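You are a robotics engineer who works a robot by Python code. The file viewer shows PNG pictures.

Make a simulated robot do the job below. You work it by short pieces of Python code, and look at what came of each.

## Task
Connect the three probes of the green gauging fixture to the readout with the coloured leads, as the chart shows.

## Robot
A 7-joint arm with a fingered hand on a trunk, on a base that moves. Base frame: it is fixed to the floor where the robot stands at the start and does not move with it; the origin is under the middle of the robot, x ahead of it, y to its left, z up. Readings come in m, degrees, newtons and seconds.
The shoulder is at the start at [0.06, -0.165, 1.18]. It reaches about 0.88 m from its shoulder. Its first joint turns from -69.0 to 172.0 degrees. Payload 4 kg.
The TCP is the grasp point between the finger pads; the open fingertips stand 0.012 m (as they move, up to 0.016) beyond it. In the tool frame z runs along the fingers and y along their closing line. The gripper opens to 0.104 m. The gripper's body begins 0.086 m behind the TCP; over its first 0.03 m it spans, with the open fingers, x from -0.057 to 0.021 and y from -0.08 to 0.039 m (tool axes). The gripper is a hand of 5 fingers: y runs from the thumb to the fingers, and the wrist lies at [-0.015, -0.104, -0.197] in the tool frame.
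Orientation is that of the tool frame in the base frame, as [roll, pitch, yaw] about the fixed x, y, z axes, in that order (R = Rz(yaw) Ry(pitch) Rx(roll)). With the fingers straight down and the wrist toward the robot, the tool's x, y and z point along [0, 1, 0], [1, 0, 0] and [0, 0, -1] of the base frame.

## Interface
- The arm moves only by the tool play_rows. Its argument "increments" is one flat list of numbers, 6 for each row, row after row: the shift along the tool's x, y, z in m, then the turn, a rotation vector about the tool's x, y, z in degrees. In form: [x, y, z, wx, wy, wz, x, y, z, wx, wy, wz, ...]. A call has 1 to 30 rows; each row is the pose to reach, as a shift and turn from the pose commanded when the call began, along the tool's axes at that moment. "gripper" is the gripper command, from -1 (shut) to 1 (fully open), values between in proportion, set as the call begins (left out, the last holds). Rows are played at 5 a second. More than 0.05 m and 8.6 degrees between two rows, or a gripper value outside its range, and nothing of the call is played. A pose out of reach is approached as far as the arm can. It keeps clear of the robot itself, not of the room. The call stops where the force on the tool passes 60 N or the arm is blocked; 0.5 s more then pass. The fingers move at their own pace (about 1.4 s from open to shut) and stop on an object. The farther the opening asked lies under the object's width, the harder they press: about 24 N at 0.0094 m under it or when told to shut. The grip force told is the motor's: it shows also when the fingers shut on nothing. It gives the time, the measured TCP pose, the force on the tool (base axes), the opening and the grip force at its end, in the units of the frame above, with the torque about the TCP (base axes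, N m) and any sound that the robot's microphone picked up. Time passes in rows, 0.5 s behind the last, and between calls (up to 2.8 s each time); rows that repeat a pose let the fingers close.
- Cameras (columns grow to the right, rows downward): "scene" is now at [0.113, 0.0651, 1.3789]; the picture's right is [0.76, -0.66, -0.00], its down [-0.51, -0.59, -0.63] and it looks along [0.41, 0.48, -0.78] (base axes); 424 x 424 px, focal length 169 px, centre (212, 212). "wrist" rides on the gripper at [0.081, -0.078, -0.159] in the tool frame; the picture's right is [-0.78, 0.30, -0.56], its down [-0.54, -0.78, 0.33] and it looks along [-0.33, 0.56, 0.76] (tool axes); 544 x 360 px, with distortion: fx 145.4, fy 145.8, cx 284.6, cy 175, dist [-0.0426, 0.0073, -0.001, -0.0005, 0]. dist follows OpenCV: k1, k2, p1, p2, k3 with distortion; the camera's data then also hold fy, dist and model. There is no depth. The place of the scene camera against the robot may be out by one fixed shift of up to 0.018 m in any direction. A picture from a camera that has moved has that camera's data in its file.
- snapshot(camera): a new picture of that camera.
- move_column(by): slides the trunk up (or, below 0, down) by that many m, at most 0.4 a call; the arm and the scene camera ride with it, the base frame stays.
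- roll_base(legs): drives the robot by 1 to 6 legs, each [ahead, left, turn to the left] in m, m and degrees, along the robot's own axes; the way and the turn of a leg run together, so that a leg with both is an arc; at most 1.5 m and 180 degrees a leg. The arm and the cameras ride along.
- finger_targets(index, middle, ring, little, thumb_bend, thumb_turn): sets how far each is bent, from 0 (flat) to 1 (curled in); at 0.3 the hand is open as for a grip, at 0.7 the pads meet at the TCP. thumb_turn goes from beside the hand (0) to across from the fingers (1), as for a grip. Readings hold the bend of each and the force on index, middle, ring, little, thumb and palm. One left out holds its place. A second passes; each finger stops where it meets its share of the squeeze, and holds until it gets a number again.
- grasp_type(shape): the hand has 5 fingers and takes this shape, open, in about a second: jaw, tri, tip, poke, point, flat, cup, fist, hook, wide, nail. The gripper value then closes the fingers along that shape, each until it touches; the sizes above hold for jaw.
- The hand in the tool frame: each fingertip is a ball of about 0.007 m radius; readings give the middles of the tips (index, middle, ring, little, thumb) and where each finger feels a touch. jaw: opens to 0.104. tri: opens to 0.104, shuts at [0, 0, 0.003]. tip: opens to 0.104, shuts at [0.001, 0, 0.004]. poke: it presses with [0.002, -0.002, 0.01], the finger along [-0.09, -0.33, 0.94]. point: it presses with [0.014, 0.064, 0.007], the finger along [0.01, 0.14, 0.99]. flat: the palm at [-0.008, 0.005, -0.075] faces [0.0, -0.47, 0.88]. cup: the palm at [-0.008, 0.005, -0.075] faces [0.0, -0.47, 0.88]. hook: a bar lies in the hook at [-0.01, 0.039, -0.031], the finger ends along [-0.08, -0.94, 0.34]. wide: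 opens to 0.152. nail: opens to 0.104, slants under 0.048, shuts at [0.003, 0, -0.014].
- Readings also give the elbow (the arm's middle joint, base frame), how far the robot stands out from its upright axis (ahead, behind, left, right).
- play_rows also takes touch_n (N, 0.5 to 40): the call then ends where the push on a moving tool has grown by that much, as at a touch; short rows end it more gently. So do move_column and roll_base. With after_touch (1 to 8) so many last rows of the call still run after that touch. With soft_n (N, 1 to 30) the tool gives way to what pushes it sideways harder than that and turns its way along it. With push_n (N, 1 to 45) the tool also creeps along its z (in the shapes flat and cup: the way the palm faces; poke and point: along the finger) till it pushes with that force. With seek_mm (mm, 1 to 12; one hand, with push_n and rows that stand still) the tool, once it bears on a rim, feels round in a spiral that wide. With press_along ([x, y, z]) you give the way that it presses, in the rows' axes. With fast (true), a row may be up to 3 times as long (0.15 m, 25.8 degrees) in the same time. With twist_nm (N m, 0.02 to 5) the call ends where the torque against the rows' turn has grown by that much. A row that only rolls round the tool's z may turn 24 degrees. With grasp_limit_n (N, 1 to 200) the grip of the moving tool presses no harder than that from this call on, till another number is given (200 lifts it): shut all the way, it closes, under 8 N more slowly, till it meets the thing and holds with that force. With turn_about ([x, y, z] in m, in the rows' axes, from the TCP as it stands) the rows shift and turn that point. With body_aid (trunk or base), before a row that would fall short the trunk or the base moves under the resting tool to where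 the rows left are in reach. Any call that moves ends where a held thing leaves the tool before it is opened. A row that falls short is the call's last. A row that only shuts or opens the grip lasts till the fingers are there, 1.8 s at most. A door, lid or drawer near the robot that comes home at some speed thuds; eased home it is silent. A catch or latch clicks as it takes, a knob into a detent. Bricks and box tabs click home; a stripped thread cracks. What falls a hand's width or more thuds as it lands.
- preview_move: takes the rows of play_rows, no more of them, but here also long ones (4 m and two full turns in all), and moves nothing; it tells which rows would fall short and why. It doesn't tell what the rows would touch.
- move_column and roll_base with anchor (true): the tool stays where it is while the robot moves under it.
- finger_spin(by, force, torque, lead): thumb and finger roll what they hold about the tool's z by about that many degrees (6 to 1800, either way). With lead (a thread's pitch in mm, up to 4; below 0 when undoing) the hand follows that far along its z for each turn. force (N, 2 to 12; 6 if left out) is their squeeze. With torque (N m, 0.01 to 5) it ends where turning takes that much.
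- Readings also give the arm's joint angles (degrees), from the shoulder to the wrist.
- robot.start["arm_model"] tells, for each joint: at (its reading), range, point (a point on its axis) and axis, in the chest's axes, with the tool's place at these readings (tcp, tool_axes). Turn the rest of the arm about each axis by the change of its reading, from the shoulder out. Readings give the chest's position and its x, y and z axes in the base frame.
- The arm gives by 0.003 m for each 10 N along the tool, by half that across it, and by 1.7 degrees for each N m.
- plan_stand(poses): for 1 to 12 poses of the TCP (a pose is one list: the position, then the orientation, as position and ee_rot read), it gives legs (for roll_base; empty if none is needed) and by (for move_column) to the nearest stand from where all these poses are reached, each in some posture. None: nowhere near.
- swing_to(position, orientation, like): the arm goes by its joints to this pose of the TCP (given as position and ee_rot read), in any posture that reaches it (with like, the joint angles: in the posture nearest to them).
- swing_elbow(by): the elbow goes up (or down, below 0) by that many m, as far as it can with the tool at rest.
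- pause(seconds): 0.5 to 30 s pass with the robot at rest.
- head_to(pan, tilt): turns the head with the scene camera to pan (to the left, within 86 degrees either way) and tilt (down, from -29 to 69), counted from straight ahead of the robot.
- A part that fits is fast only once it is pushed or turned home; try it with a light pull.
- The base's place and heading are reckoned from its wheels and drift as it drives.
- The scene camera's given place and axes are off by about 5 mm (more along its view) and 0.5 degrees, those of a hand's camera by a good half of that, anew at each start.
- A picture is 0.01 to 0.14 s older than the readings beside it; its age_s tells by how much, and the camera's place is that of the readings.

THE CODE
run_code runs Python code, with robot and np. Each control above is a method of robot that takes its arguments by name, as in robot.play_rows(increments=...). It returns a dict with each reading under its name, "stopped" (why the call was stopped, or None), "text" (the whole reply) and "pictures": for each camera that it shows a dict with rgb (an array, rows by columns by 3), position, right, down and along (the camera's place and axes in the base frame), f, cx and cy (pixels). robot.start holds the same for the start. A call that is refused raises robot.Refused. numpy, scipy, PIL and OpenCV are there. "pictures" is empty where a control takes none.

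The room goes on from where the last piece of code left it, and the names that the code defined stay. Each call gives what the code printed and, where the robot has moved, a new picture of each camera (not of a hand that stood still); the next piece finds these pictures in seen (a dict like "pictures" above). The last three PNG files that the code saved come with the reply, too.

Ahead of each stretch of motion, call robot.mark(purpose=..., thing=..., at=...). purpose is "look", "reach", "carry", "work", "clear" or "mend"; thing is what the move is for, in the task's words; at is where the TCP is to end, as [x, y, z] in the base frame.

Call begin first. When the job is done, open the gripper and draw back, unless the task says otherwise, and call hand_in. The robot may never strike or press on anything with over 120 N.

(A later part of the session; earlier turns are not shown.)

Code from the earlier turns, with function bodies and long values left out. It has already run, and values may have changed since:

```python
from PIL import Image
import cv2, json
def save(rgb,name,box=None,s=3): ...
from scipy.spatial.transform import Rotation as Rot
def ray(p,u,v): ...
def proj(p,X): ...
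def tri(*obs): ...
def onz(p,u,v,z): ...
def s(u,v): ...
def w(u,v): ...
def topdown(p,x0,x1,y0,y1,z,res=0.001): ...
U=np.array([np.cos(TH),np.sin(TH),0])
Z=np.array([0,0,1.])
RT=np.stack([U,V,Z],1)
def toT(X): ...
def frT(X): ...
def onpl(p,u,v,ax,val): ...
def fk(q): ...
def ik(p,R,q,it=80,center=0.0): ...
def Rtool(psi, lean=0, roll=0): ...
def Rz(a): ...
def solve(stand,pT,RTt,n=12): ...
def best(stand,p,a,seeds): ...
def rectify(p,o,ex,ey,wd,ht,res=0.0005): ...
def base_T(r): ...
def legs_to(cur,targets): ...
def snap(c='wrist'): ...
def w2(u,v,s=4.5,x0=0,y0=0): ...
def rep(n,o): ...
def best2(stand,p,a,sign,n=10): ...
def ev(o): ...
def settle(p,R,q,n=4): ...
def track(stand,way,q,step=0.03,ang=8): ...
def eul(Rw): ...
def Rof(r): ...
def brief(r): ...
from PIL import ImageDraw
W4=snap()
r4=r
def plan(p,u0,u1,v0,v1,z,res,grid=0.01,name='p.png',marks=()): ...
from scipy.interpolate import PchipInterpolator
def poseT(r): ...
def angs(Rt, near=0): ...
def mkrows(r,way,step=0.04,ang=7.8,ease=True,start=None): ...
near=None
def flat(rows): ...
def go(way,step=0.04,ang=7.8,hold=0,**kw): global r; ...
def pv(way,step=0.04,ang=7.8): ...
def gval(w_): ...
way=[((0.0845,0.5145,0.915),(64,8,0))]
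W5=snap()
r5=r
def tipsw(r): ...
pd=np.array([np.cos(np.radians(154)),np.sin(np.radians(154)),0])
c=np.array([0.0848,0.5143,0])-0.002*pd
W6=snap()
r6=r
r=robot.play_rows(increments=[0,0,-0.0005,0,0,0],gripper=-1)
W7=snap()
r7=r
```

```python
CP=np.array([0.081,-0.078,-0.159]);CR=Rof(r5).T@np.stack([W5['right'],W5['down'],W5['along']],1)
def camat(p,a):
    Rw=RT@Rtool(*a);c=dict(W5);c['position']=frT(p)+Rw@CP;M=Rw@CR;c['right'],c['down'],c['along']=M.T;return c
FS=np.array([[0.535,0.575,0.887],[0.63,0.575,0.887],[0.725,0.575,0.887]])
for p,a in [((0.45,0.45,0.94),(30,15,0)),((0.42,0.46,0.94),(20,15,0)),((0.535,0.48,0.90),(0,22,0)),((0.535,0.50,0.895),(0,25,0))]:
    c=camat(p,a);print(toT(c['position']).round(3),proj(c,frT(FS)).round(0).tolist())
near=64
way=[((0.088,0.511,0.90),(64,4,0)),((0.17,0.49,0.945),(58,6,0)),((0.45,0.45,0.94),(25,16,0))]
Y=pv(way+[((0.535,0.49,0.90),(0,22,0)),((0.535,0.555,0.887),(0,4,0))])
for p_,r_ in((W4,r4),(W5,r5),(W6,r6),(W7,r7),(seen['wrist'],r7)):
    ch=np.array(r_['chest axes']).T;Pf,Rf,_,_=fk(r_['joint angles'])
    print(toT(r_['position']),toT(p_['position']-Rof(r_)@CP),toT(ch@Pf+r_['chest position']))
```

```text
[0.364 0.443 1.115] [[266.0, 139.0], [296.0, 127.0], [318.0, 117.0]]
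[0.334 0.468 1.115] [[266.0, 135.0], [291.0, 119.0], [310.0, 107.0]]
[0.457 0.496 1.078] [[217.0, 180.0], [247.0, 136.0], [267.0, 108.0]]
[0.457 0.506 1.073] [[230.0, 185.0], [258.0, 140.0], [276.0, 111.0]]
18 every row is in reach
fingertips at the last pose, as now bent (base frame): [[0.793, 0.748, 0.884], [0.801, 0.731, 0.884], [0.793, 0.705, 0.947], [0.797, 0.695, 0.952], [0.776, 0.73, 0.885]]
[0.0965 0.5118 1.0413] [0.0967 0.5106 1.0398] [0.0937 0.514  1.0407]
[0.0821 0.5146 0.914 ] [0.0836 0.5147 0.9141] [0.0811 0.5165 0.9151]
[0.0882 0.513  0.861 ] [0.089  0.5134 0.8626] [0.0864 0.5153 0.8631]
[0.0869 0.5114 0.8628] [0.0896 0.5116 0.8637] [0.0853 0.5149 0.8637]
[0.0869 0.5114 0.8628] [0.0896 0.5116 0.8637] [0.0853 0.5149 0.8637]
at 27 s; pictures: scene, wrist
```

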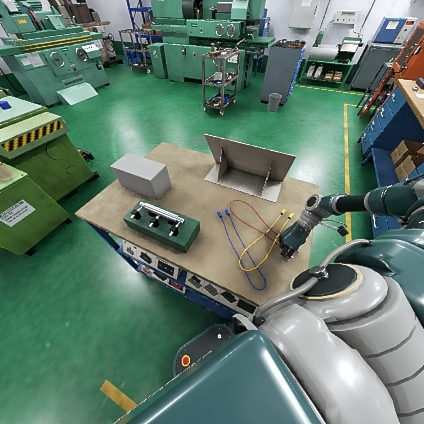

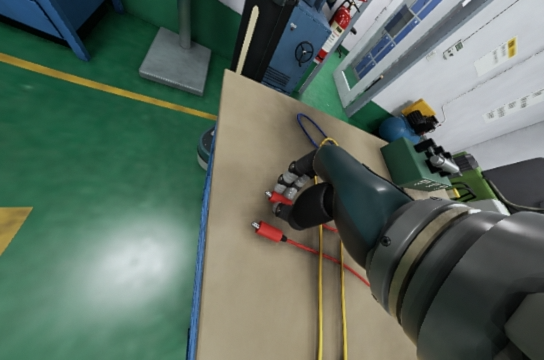

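```python
robot.mark(purpose="carry",thing="red lead, first plug, to the fixture's HEAD socket",at=frT([0.535,0.555,0.885]).round(3).tolist())
go(way,step=0.035,hold=1);near=None
print(r['fingertips'],r.get('touch'))
W8=snap();r8=r;save(W8['rgb'],'w5.png',(200,80,360,240),7)
Image.fromarray(rectify(W8,frT([0.46,0.575,0.94]),U,-Z,0.36,0.10,0.0003)).save('fx.png')
```

```text
t 30.1 stop None | T [0.4519 0.4525 0.9407] F(T) [ 0.5  0.8 -0.7] open 0.009 grip 24.0 q [55.2, 53.9, -64.4, 58.4, 115.7, -71.9, -64.4] elbowT [0.14 0.54 1.21] ff [11.1, 9.2, 0.0, 0.1, 20.6, 0.1] chest z 1.3236
  rows 15 ang [25.1 15.7 -0.1] err mm [1.9 2.5 0.7] 
[[0.0098, 0.01, 0.004], [-0.0097, 0.0115, 0.0028], [-0.0246, -0.0041, -0.0652], [-0.0372, -0.0056, -0.0705], [-0.0002, -0.0122, 0.002]] [[0.0102, 0.0061, 0.0045], [-0.0091, 0.0073, 0.0035], None, None, [-0.0001, -0.0082, 0.0039]]
at 30 s; pictures: scene, wrist, w5.png, fx.png
```

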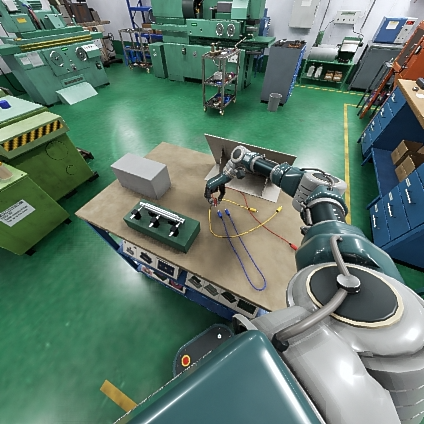

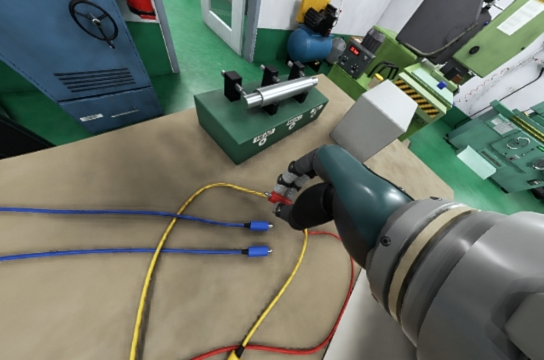

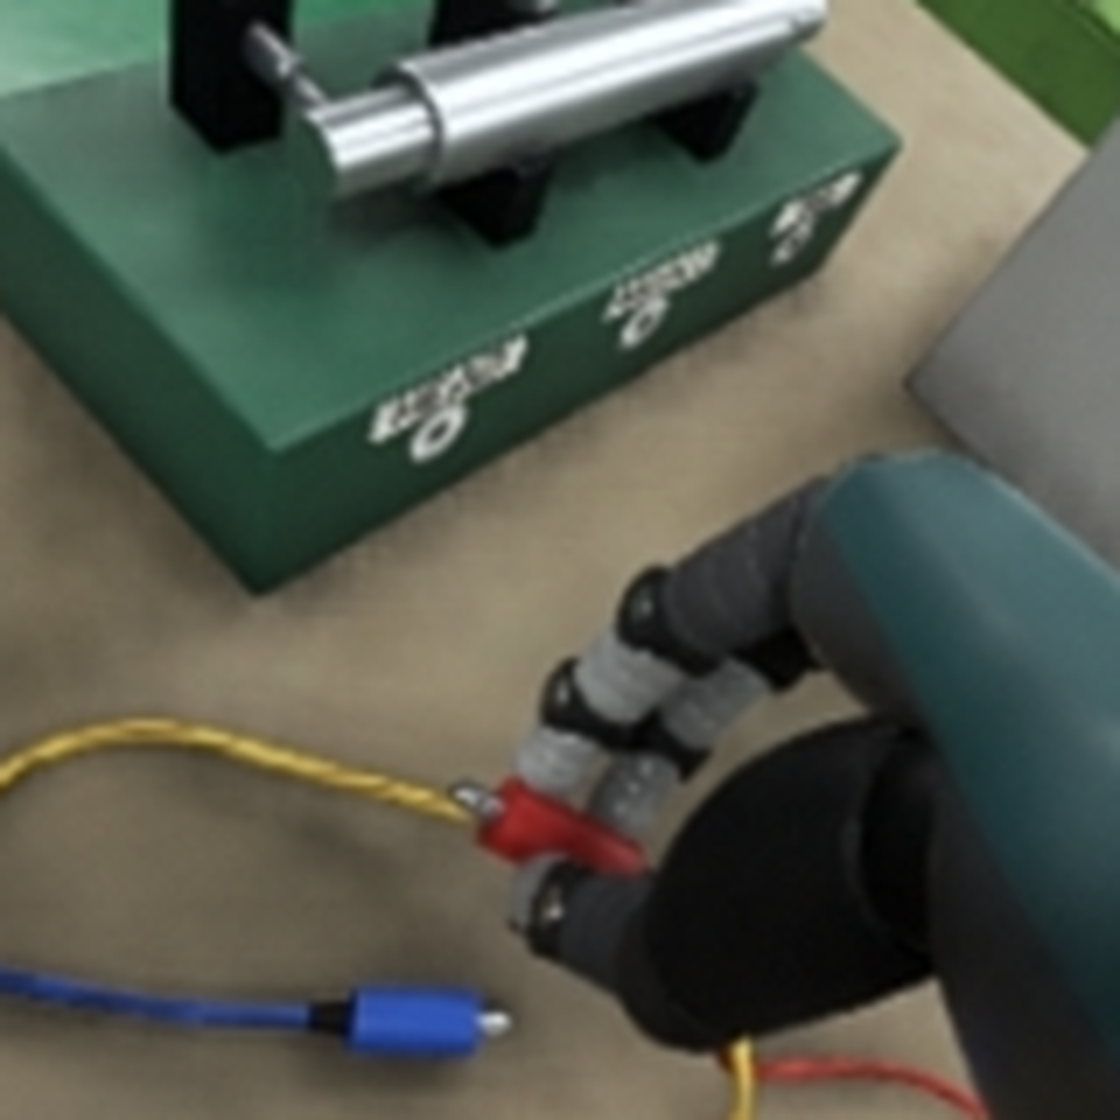

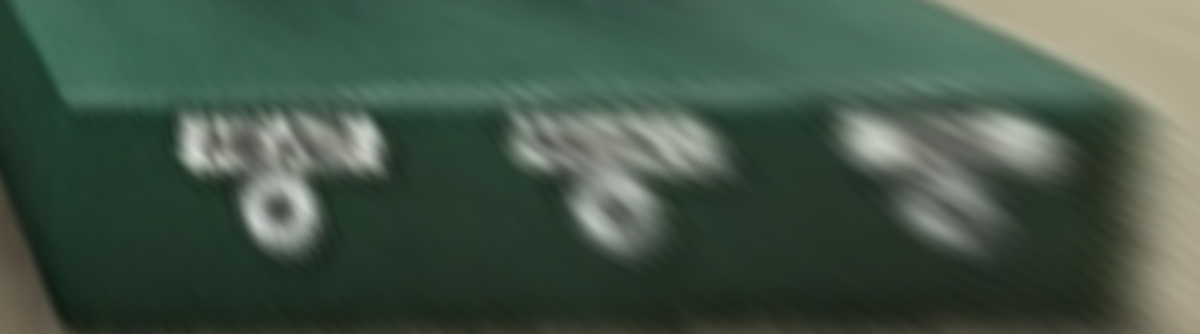

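```python
S8=snap('scene')
save(S8['rgb'],'s.png',(185,160,315,300),9)
save(W8['rgb'],'w.png',(100,160,380,360),5)
plan(S8,-0.02,0.6,0.2,0.76,0.852,0.0006,0.05,name='p2.png')
```

```text
at 30 s; pictures: s.png, w.png, p2.png
```

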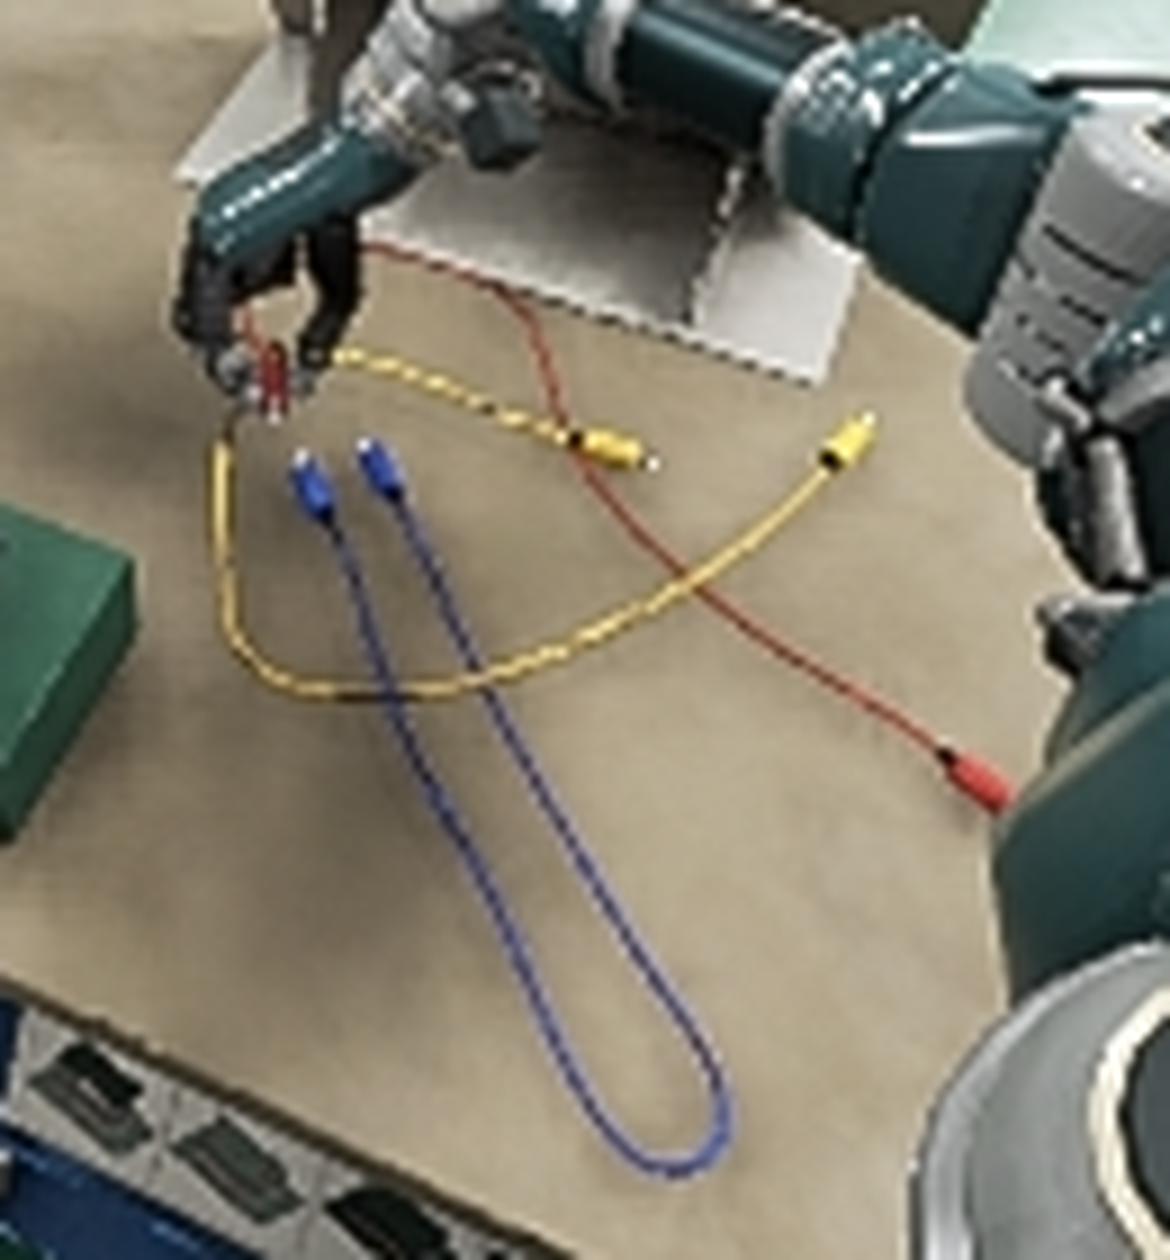

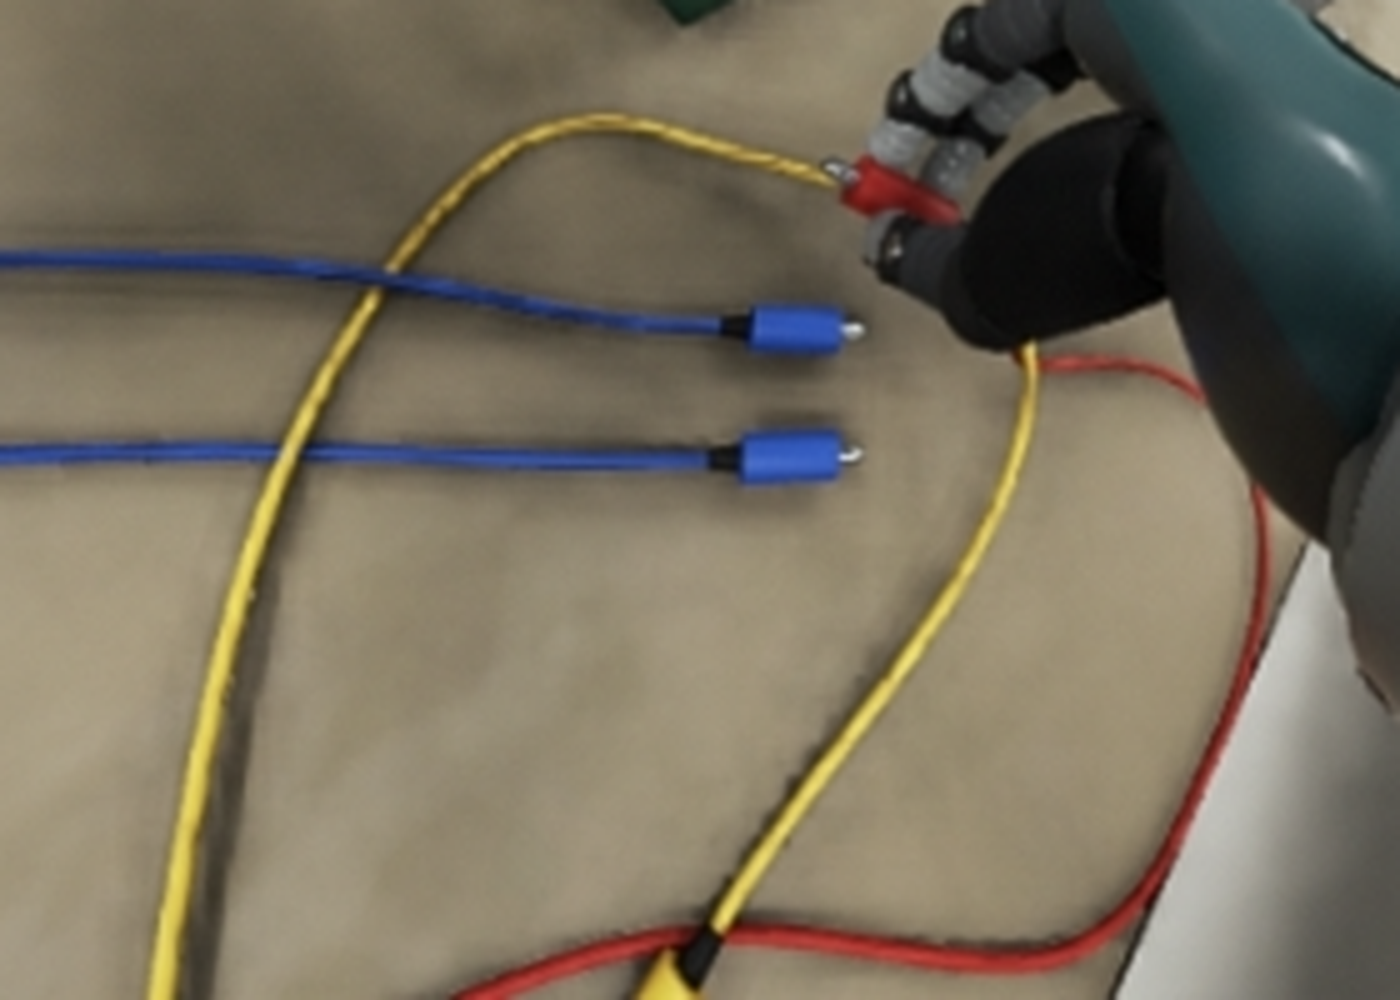

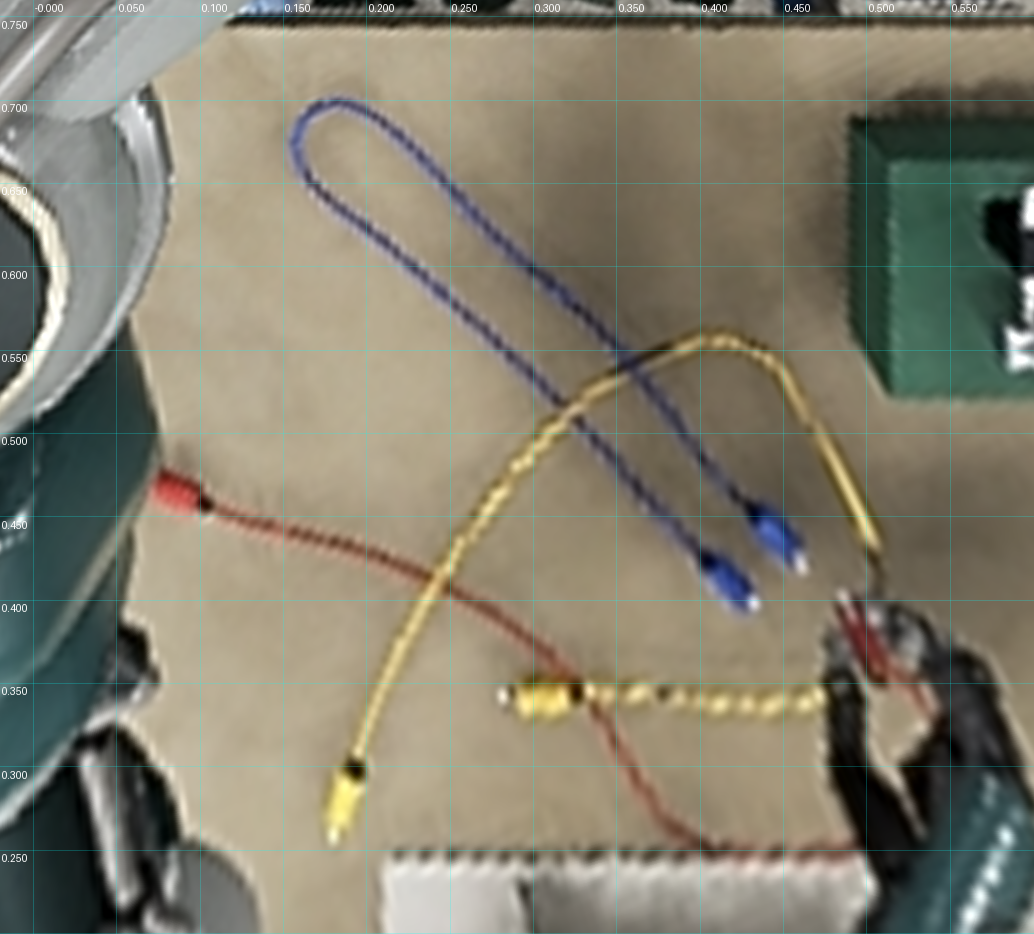

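```python
go([((0.538,0.495,0.897),(0,25,0))],step=0.025,ang=6,hold=1)
print(r['fingertips'],r.get('touch'))
W9=snap();r9=r;save(W9['rgb'],'w5.png',(180,90,330,240),8)
Image.fromarray(rectify(W9,frT([0.46,0.569,0.94]),U,-Z,0.36,0.10,0.0003)).save('fx.png')
```

```text
t 32.1 stop None | T [0.5368 0.4948 0.8951] F(T) [-0.1  0.   0.3] open 0.0087 grip 23.9 q [52.4, 46.7, -67.4, 58.1, 116.4, -52.9, -38.9] elbowT [0.17 0.55 1.17] ff [11.0, 8.6, 0.0, 0.0, 19.8, 0.1] chest z 1.3219
  rows 7 ang [-0.1 25.3  0.3] err mm [-1.2 -0.2 -1.9] 
[[0.0091, 0.0117, 0.0043], [-0.0097, 0.0115, 0.0028], [-0.0249, -0.0044, -0.0662], [-0.0372, -0.0056, -0.0705], [0.0015, -0.0116, 0.0027]] [[0.0098, 0.0061, 0.0052], [-0.0079, 0.006, 0.0036], None, None, [0.0012, -0.0074, 0.0036]]
at 32 s; pictures: scene, wrist, w5.png, fx.png
```

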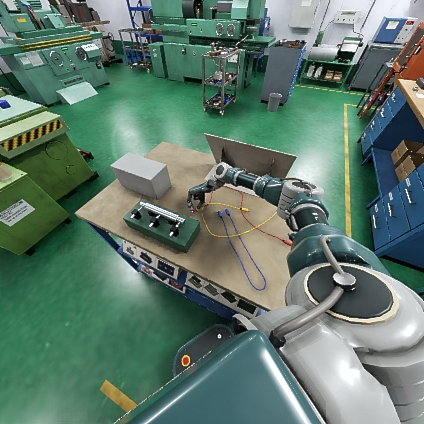

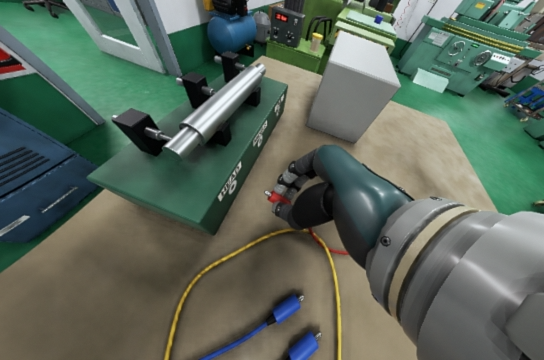

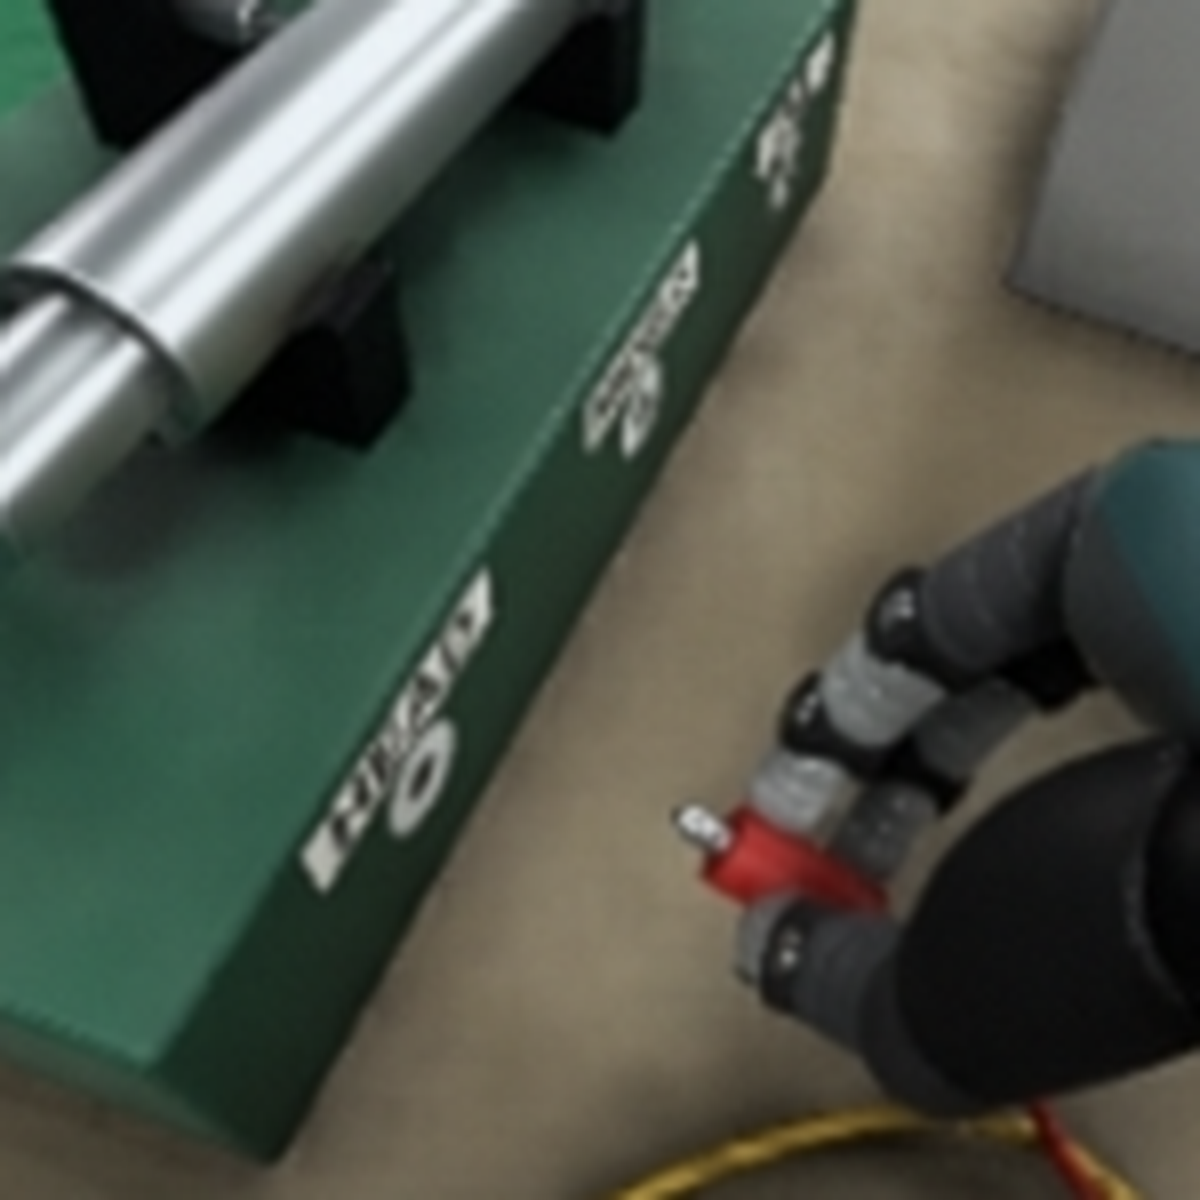

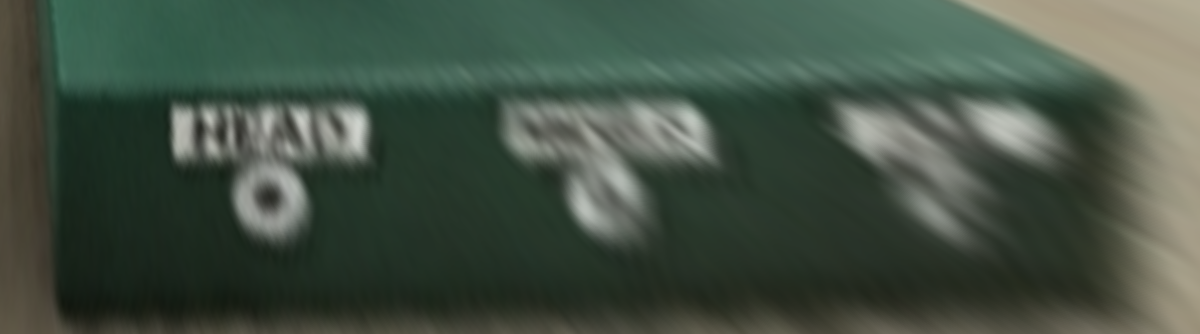

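```python
def sheet(items,name,s=10,half=14):
    n=len(items);cols=min(n,5);rows=(n+cols-1)//cols;sz=2*half*s
    out=Image.new('RGB',(cols*sz,rows*sz))
    for i,(lab,p,u,v) in enumerate(items):
        M=np.array([[1/s,0,u-half+0.5/s],[0,1/s,v-half+0.5/s]],np.float32)
        im=Image.fromarray(cv2.warpAffine(p['rgb'],M,(sz,sz),flags=cv2.INTER_CUBIC|cv2.WARP_INVERSE_MAP));d=ImageDraw.Draw(im)
        c=sz/2
        for a,b in (((c-12,c),(c-4,c)),((c+4,c),(c+12,c)),((c,c-12),(c,c-4)),((c,c+4),(c,c+12))): d.line([a,b],fill='magenta',width=1)
        d.text((3,3),'%s %.1f %.1f'%(lab,u,v),fill='cyan');out.paste(im,((i%cols)*sz,(i//cols)*sz))
    out.save(name)
def px(x0,y0,s_): return lambda u,v:(x0+u/s_-.5,y0+v/s_-.5)
a8=px(200,80,7);a9=px(180,90,8)
obs={'ftl':{8:a8(272,447),9:a9(152,1066)},'fbl':{8:a8(258,595),9:a9(275,1163)},'fbr':{8:a8(812,280),9:a9(828,185)},'head':{8:a8(438,434),9:a9(423,780)},'mid':{8:a8(645,322),9:a9(642,412)},'rb':{8:a8(905,385),9:a9(1005,288)}}
WS={4:W4,5:W5,6:W6,7:W7,8:W8,9:W9};RS={4:r4,5:r5,6:r6,7:r7,8:r8,9:r9}
for k,o in obs.items():
    X,e_=tri(*[(WS[i],*uv) for i,uv in o.items()]);print(k,toT(X),e_)
items=[]
for k,Xt in dict(ftl=(0.477,0.569,0.913),ftb=(0.477,0.697,0.913),fbb=(0.477,0.697,0.852),tc=(0.001,0.7445,0.854)).items():
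    for i in (4,5,6,8,9):
        u,v=proj(WS[i],frT(Xt));items.append((k+str(i),WS[i],round(u),round(v)))
sheet(items,'sh.png')
```

```text
ftl [0.477  0.5698 0.9159] [0.002 0.002]
fbl [0.4768 0.5694 0.8505] [0.0017 0.0017]
fbr [0.7588 0.5616 0.8656] [0.0041 0.0041]
head [0.5375 0.5685 0.8858] [0.0017 0.0017]
mid [0.6294 0.5661 0.8916] [0.0018 0.0018]
rb [0.7546 0.5018 0.8589] [0.0013 0.0013]
at 32 s; pictures: sh.png
```

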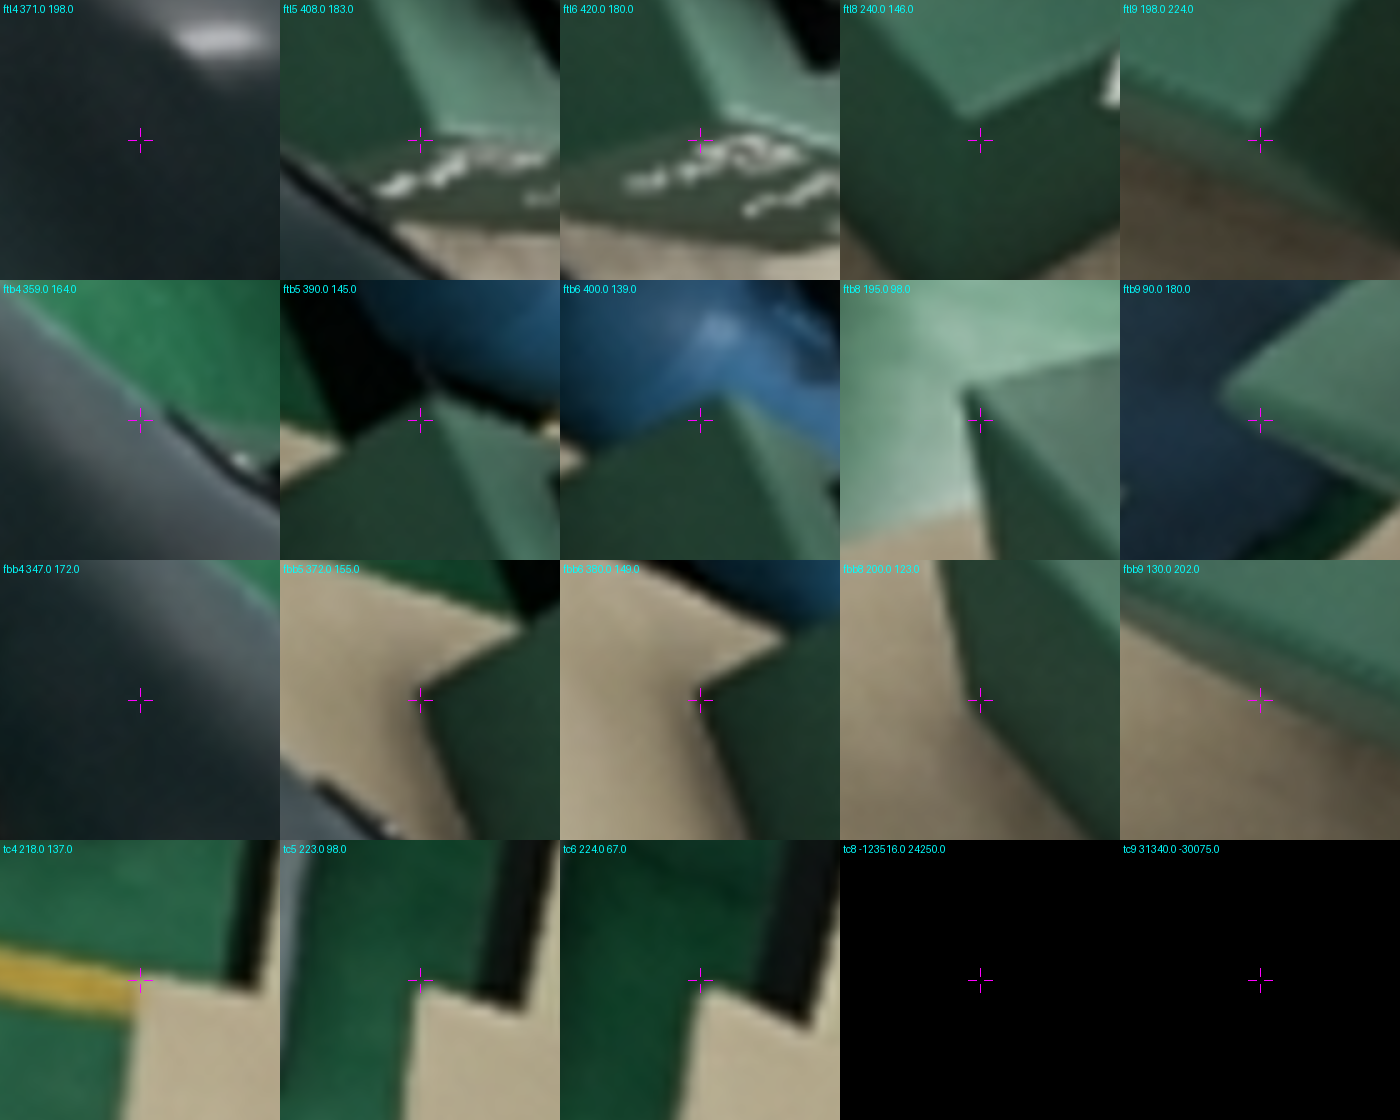

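```python
from scipy.optimize import least_squares
obs['ftl'].update({5:(410.2,182.2),6:(422.2,177.9)})
obs['ftb']={5:(390.9,142.3),6:(402.2,136.2),8:(193.4,94.9),9:(85.8,177.3)}
obs['fbb']={5:(371.8,154.0),6:(379.7,147.8),8:(198.7,123.3)}
obs['tc']={4:(218.0,136.4),5:(222.9,98.0),6:(224.2,67.2)}
obs['ftr']={8:a8(900,143)};obs['tail']={8:a8(793,243)}
# hand mask
HM=np.full((360,544),255,np.uint8)
cv2.fillPoly(HM,[np.array([[252,255],[255,185],[283,152],[330,138],[425,195],[544,195],[544,360],[405,360],[362,275],[335,228],[300,250]])],0)
def pano(p,res=0.25):
    az=np.radians(np.arange(-180,180,res));el=np.radians(np.arange(40,-75,-res));A,E=np.meshgrid(az,el)
    D=np.stack([np.cos(E)*np.cos(-A),np.cos(E)*np.sin(-A),np.sin(E)],-1).reshape(-1,3)
    uv=proj(p,p['position']+D).reshape(A.shape+(2,)).astype(np.float32);ok=(D@p['along']>0.35).reshape(A.shape);uv[~ok]=-10
    g=cv2.remap(cv2.cvtColor(p['rgb'],cv2.COLOR_RGB2GRAY),uv[...,0],uv[...,1],cv2.INTER_CUBIC);m=cv2.remap(HM,uv[...,0],uv[...,1],cv2.INTER_NEAREST)
    m=cv2.erode(m,np.ones((9,9),np.uint8))
    kp,de=cv2.SIFT_create(contrastThreshold=0.02).detectAndCompute(g,m)
    xy=np.array([k.pt for k in kp],np.float32)-0.25
    return np.stack([cv2.remap(uv[...,i],xy[:,:1],xy[:,1:],cv2.INTER_LINEAR)[:,0] for i in (0,1)],1),de
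FE={i:pano(WS[i]) for i in (4,5,6,8,9)}
def matches(i,j):
    out=[]
    for m,n in cv2.BFMatcher().knnMatch(FE[i][1],FE[j][1],k=2):
        if m.distance<0.72*n.distance:
            a,b=FE[i][0][m.queryIdx],FE[j][0][m.trainIdx]
            X,e_=tri((WS[i],*a),(WS[j],*b))
            if (X-WS[i]['position'])@WS[i]['along']>0.05 and np.linalg.norm(proj(WS[i],X)-a)<2.5 and np.linalg.norm(proj(WS[j],X)-b)<2.5: out.append((i,j,a,b))
    return out
MM=[]
for i,j in [(4,5),(5,6),(4,6),(4,8),(5,8),(6,8),(8,9),(4,9),(5,9),(6,9)]:
    m=matches(i,j);print(i,j,len(m));MM+=m
```

```text
4 5 110
5 6 118
4 6 91
4 8 12
5 8 15
6 8 6
8 9 85
4 9 4
5 9 5
6 9 3
at 32 s; pictures: none, as the robot has not moved
```

```python
def fused(p,r_):
    Rc=np.stack([p['right'],p['down'],p['along']],1);u_,_,v_=np.linalg.svd(Rc@CR.T);R2=u_@v_
    Rm=Rot.from_matrix(np.array([R2,Rof(r_)])).mean().as_matrix()
    return (np.array(r_['position'])+p['position']-Rm@CP)/2,Rm
CR=Rot.from_matrix(np.array([Rof(RS[i]).T@np.stack([WS[i]['right'],WS[i]['down'],WS[i]['along']],1) for i in RS])).mean().as_matrix()
CP=np.mean([Rof(RS[i]).T@(WS[i]['position']-RS[i]['position']) for i in RS],0);print(CP)
CP=np.clip(CP,[0.0805,-0.0785,-0.1595],[0.0815,-0.0775,-0.1585])
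FP={i:fused(WS[i],RS[i]) for i in WS}
def mkcam(pose,mount,d=np.zeros(6),rgb=None):
    p,R=pose;R=Rot.from_rotvec(d[3:]).as_matrix()@R;p=p+d[:3]
    c={k:W5[k] for k in('f','fy','cx','cy','dist')};c['rgb']=rgb
    c['position']=p+R@(CP+mount[:3]);M=R@Rot.from_rotvec(mount[3:]).as_matrix()@CR;c['right'],c['down'],c['along']=M.T;return c
def nrm(uv):
    K=np.array([[145.4,0,284.6],[0,145.8,175],[0,0,1]]);x=cv2.undistortPointsIter(np.array(uv,float).reshape(-1,1,2),K,np.array(W5['dist'],float),None,None,(3,100,1e-9))[:,0]
    x=np.c_[x,np.ones(len(x))];return x/np.linalg.norm(x,axis=1)[:,None]
GR={}
for i,j,a,b in MM: GR.setdefault((i,j),[]).append((a,b))
GR={k:(nrm([x[0] for x in v]),nrm([x[1] for x in v])) for k,v in GR.items()}
ids=[4,5,6,8,9];ZTAB=0.8497
a6=px(220,150,11);a5=px(200,140,8)
def fixpts(g):
    u0,v0,yaw,L,D,H,su,sd,sz,zt=g;R=Rz(yaw);f=lambda a,b,z:frT(R@[a,b,0]+[u0,v0,zt+z])
    return dict(ftl=f(0,0,H),fbl=f(0,0,0),fbr=f(L,0,0),ftr=f(L,0,H),ftb=f(0,D,H),fbb=f(0,D,0),head=f(L/2-sd,su,sz),mid=f(L/2,su,sz),tail=f(L/2+sd,su,sz))
def res(x,verbose=False):
    mount=x[:6];C={i:mkcam(FP[i],mount,x[6+6*k:12+6*k]) for k,i in enumerate(ids)};g=x[36:46];Pn=fixpts(g)
    Pn['tc']=frT([x[46],x[47],g[9]]);Pn['rb']=frT([x[48],x[49],g[9]+x[50]])
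    out=[mount[:3]/0.003,mount[3:]/np.radians(0.3),(x[6:36].reshape(5,6)/np.r_[[0.0007]*3,[np.radians(0.1)]*3]).ravel(),[(g[9]-ZTAB)/0.0012,(g[6]+0.001)/0.001,x[50]/0.004]]
    for k,o in obs.items():
        for i,uv in o.items():
            e_=proj(C[i],Pn[k])-uv;out.append(e_/0.4)
            if verbose: print(k,i,e_.round(2),end='; ')
    for (i,j),(a,b) in GR.items():
        Ri=np.stack([C[i][k] for k in('right','down','along')],1);Rj=np.stack([C[j][k] for k in('right','down','along')],1)
        t=C[j]['position']-C[i]['position'];t/=np.linalg.norm(t);da,db=a@Ri.T,b@Rj.T
        na,nb=np.cross(t,da),np.cross(t,db);e_=(na*db).sum(1)/np.sqrt((na**2).sum(1)+(nb**2).sum(1))
        out.append(np.arcsinh(e_*145/0.35))
    # neighbour red plug on the table: same point in 5 and 6; held plug on the grip's axis
    P2=frT([x[51],x[52],g[9]+0.0075])
    out+= [(proj(C[5],P2)-a5(565,805))/0.5,(proj(C[6],P2)-a6(678,968))/0.5]
    return np.concatenate([np.ravel(o) for o in out])
x0=np.r_[np.zeros(36),0.477,0.569,0,0.31,0.128,0.065,0,0.095,0.033,ZTAB,0,0.745,0.76,0.5,0,0.08,0.47]
sol=least_squares(res,x0,x_scale=np.r_[np.full(36,1e-3),1e-3,1e-3,0.1,np.full(14,1e-3)]);x=sol.x;sd=np.sqrt(np.diag(np.linalg.inv(sol.jac.T@sol.jac)))
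res(x,True);print('\ncost',sol.cost*2,len(sol.fun))
print('mount',x[:3]*1000,np.degrees(x[3:6]),'sd',sd[:3]*1000,np.degrees(sd[3:6]));print(x[6:36].reshape(5,6)*[1e3,1e3,1e3,57,57,57]);print('fix',x[36:46],sd[36:46]);print(x[46:])
print({k:toT(v).round(4).tolist() for k,v in fixpts(x[36:46]).items()})
ct=mkcam((np.zeros(3),np.eye(3)),x[:6])
print((proj(ct,np.array(r5['fingertips'])[:2])+.5-[200,140])*8)
for nm,uv in dict(tip=a9(674,808),face=a9(724,848)).items(): print(nm,onz(ct,*uv,0.005))
```

```text
[ 0.0801 -0.0774 -0.1592]
ftl 8 [0.32 0.4 ]; ftl 9 [-0.39 -0.03]; ftl 5 [-0.43 -0.25]; ftl 6 [-0.02 -0.35]; fbl 8 [0.11 0.59]; fbl 9 [0.46 0.12]; fbr 8 [ 0.73 -0.81]; fbr 9 [-0.58  0.24]; head 8 [ 0.04 -0.22]; head 9 [-0.09  0.03]; mid 8 [-0.22  0.1 ]; mid 9 [-0.    0.04]; rb 8 [-0.27 -0.  ]; rb 9 [ 0.2 -0.1]; ftb 5 [0.35 0.59]; ftb 6 [ 0.09 -0.07]; ftb 8 [-0.24 -0.18]; ftb 9 [ 0.04 -0.23]; fbb 5 [-0.15  0.12]; fbb 6 [-0.08  0.23]; fbb 8 [ 0.08 -0.34]; tc 4 [0.2  0.33]; tc 5 [0.3  0.07]; tc 6 [-0.3  -0.31]; ftr 8 [-0.03  0.44]; tail 8 [0.07 0.02]; 
cost 276.80094387016675 544
mount [-1.3597 -2.9254  2.3876] [-0.0125  0.0498  0.0812] sd [1.9036 1.7258 1.4414] [0.1307 0.0955 0.2033]
[[-0.2633 -0.1205 -0.0558 -0.0505  0.0502  0.0097]
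 [ 0.159   0.1591 -0.4153  0.0833 -0.0499  0.0279]
 [ 0.0072  0.1362  0.2735  0.0145  0.0616 -0.0125]
 [ 0.4109 -0.7086  0.0598 -0.045  -0.0251 -0.0393]
 [-0.3138  0.5338  0.096  -0.0151  0.0089  0.0204]]
fix [ 0.4734  0.5668 -0.1575  0.3045  0.1288  0.0669 -0.0018  0.0943  0.0398  0.8498] [0.0019 0.002  0.2402 0.0022 0.0008 0.0007 0.0005 0.0009 0.0009 0.0011]
[ 0.0014  0.7447  0.7619  0.5012 -0.0007  0.0834  0.4672]
{'ftl': [0.4734, 0.5668, 0.9167], 'fbl': [0.4734, 0.5668, 0.8498], 'fbr': [0.778, 0.566, 0.8498], 'ftr': [0.778, 0.566, 0.9167], 'ftb': [0.4738, 0.6956, 0.9167], 'fbb': [0.4738, 0.6956, 0.8498], 'head': [0.5314, 0.5649, 0.8897], 'mid': [0.6257, 0.5646, 0.8897], 'tail': [0.7199, 0.5644, 0.8897]}
[[649.8862 351.6734]
 [731.272  404.9397]]
tip [ 0.0274 -0.001   0.005 ]
face [ 0.017  -0.0024  0.005 ]
at 32 s; pictures: none, as the robot has not moved
```

```python
MOUNT=x[:6].copy();FIX=x[36:46].copy();CT=mkcam((np.zeros(3),np.eye(3)),MOUNT)
def poseF(p,r_,d=np.zeros(6)):
    P_,R_=fused(p,r_);return toT(P_+d[:3]),RT.T@Rot.from_rotvec(d[3:]).as_matrix()@R_
def go(way,step=0.04,ang=7.8,hold=0,start=None,ease=True,**kw):
    global r
    rows,Y=mkrows(r,way,step,ang,ease,start)
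    if hold: rows=np.vstack([rows]+[rows[-1:]]*hold)
    r=robot.play_rows(increments=flat(rows),**kw);brief(r);print('  rows',len(rows),'ang',angs(poseT(r)[1],way[-1][1][0]).round(1),'err mm',((poseT(r)[0]-way[-1][0])*1000).round(1))
    extra(r);return r
def extra(r):
    known=('time','position','ee_rot','force','ft_torque','opening','grasp_force','shape','bend','finger forces','fingertips','touch','joint angles','elbow','joints allow','trunk travel','robot x','stands out','chest','head pan')
    for l in r['text'].split('\n'):
        if not l.startswith(known): print('  >>',l)
tip=onz(CT,*a9(674,808),0.0063);print(tip)
HEAD=toT(fixpts(FIX)['head']);A=(-0.15,3,0);Ra=Rtool(*A)
tcp_at=lambda sock,gap:sock-np.array([0,gap,0])-Ra@tip
st9=poseF(W9,r9,x[30:36])
go([(tcp_at(HEAD,0.022)+[0,0,0.001],(0,9,0)),(tcp_at(HEAD,0.007),A)],step=0.015,ang=5,hold=2,start=st9)
W10=snap();r10=r;pf=poseF(W10,r10);print('tip-sock',(pf[0]+pf[1]@tip-HEAD)*1000)
save(W10['rgb'],'w5.png',(220,150,320,250),11)
```

```text
[ 0.027  -0.0003  0.0063]
t 36.6 stop stopped in row 8: the held thing left the tool; the commanded pose is now the measured one | T [0.5302 0.5282 0.8964] F(T) [-0.1  0.9 -0.3] open 0.0 grip 15.9 q [56.8, 55.6, -82.1, 87.0, 77.4, -32.6, -4.0] elbowT [0.13 0.53 1.21] ff [0.1, 0.1, 0.1, 0.1, 0.0, 0.1] chest z 1.3235
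  rows 8 ang [-0.1  2.9 -0.1] err mm [-1.5 -2.4  1.9]
  >> mean force: [-0.34, -0.07, -0.45]
  >> stopped in row 8: the held thing left the tool; the commanded pose is now the measured one
tip-sock [-0.3444 -9.1045  1.6231]
at 37 s; pictures: scene, wrist, w5.png
```

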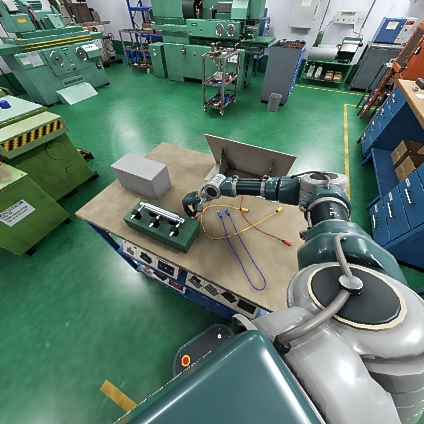

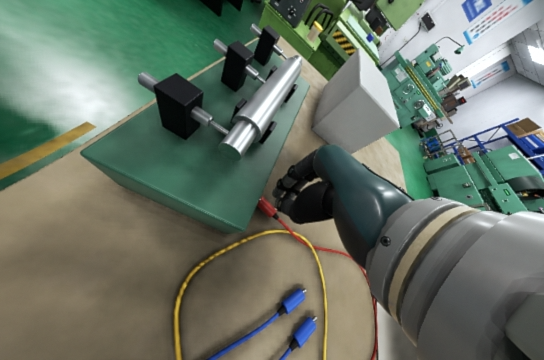

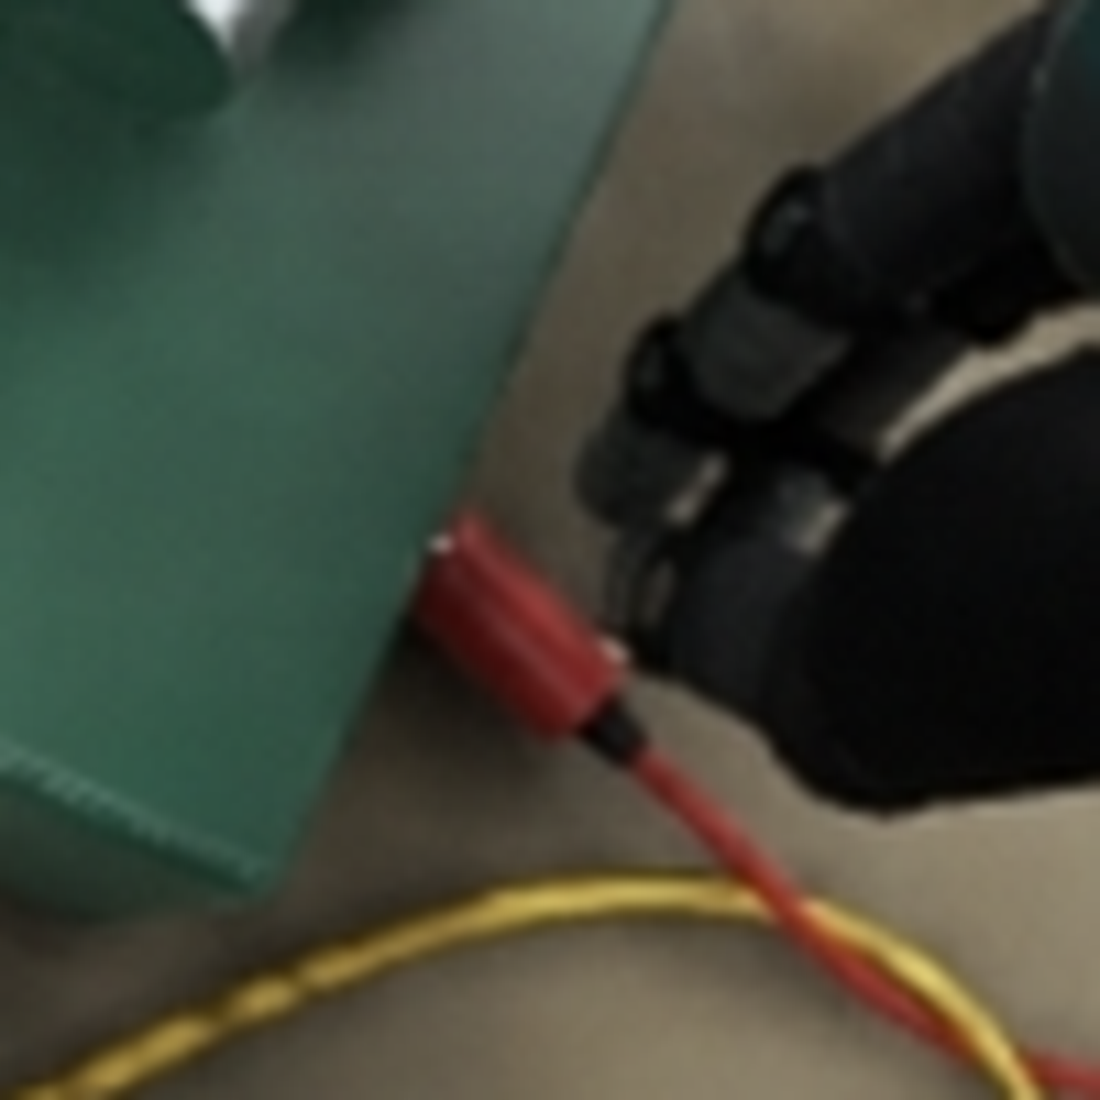

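```python
sheet([(str(i),WS[i],278,196) for i in (6,7,8,9)],'sh.png',s=11,half=16)
W10c=mkcam(fused(W10,r10),MOUNT,rgb=W10['rgb'])
plan(W10c,0.47,0.59,0.47,0.59,0.857,0.00012,name='p1.png')
print(r['text'])
save(W10['rgb'],'w.png',(150,170,400,360),5)
```

```text
time: 36.6
position: [0.7946, 0.7068, 0.8964]
ee_rot: [179.9, -2.9, 114.6]
force: [-0.5, 0.8, -0.3]
mean force: [-0.34, -0.07, -0.45]
ft_torque: [0.0, 0.02, -0.01]
opening: 0.0
grasp_force: 15.9
shape: tri
bend: [0.7, 0.71, 0.96, 0.96, 0.7, 1.0]
finger forces: [0.1, 0.1, 0.1, 0.1, 0.0, 0.1]
fingertips: [[0.0089, 0.0044, 0.0036], [-0.008, 0.0053, 0.0041], [-0.0252, -0.007, -0.0563], [-0.0355, -0.0087, -0.0621], [0.0011, -0.0054, 0.0015]]
joint angles: [56.8, 55.6, -82.1, 87.0, 77.4, -32.6, -4.0]
elbow: [0.4271, 0.5444, 1.2134]
joints allow a turn about the tool's z of: [0.0, -110.0]
trunk travel left (down, up): [-0.818, 0.092]
robot x, y, heading: [0.2699, 1.0162, -9.9]
stands out: [0.626, 0.24, 0.24, 0.508]
chest position: [0.2729, 1.0098, 1.3235]
chest axes: [[0.9844, -0.1757, -0.0023], [0.1757, 0.9844, 0.0033], [0.0017, -0.0037, 1.0]]
head pan, tilt: [-29.9, 52.1]
stopped in row 8: the held thing left the tool; the commanded pose is now the measured one
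at 37 s; pictures: sh.png, p1.png, w.png
```

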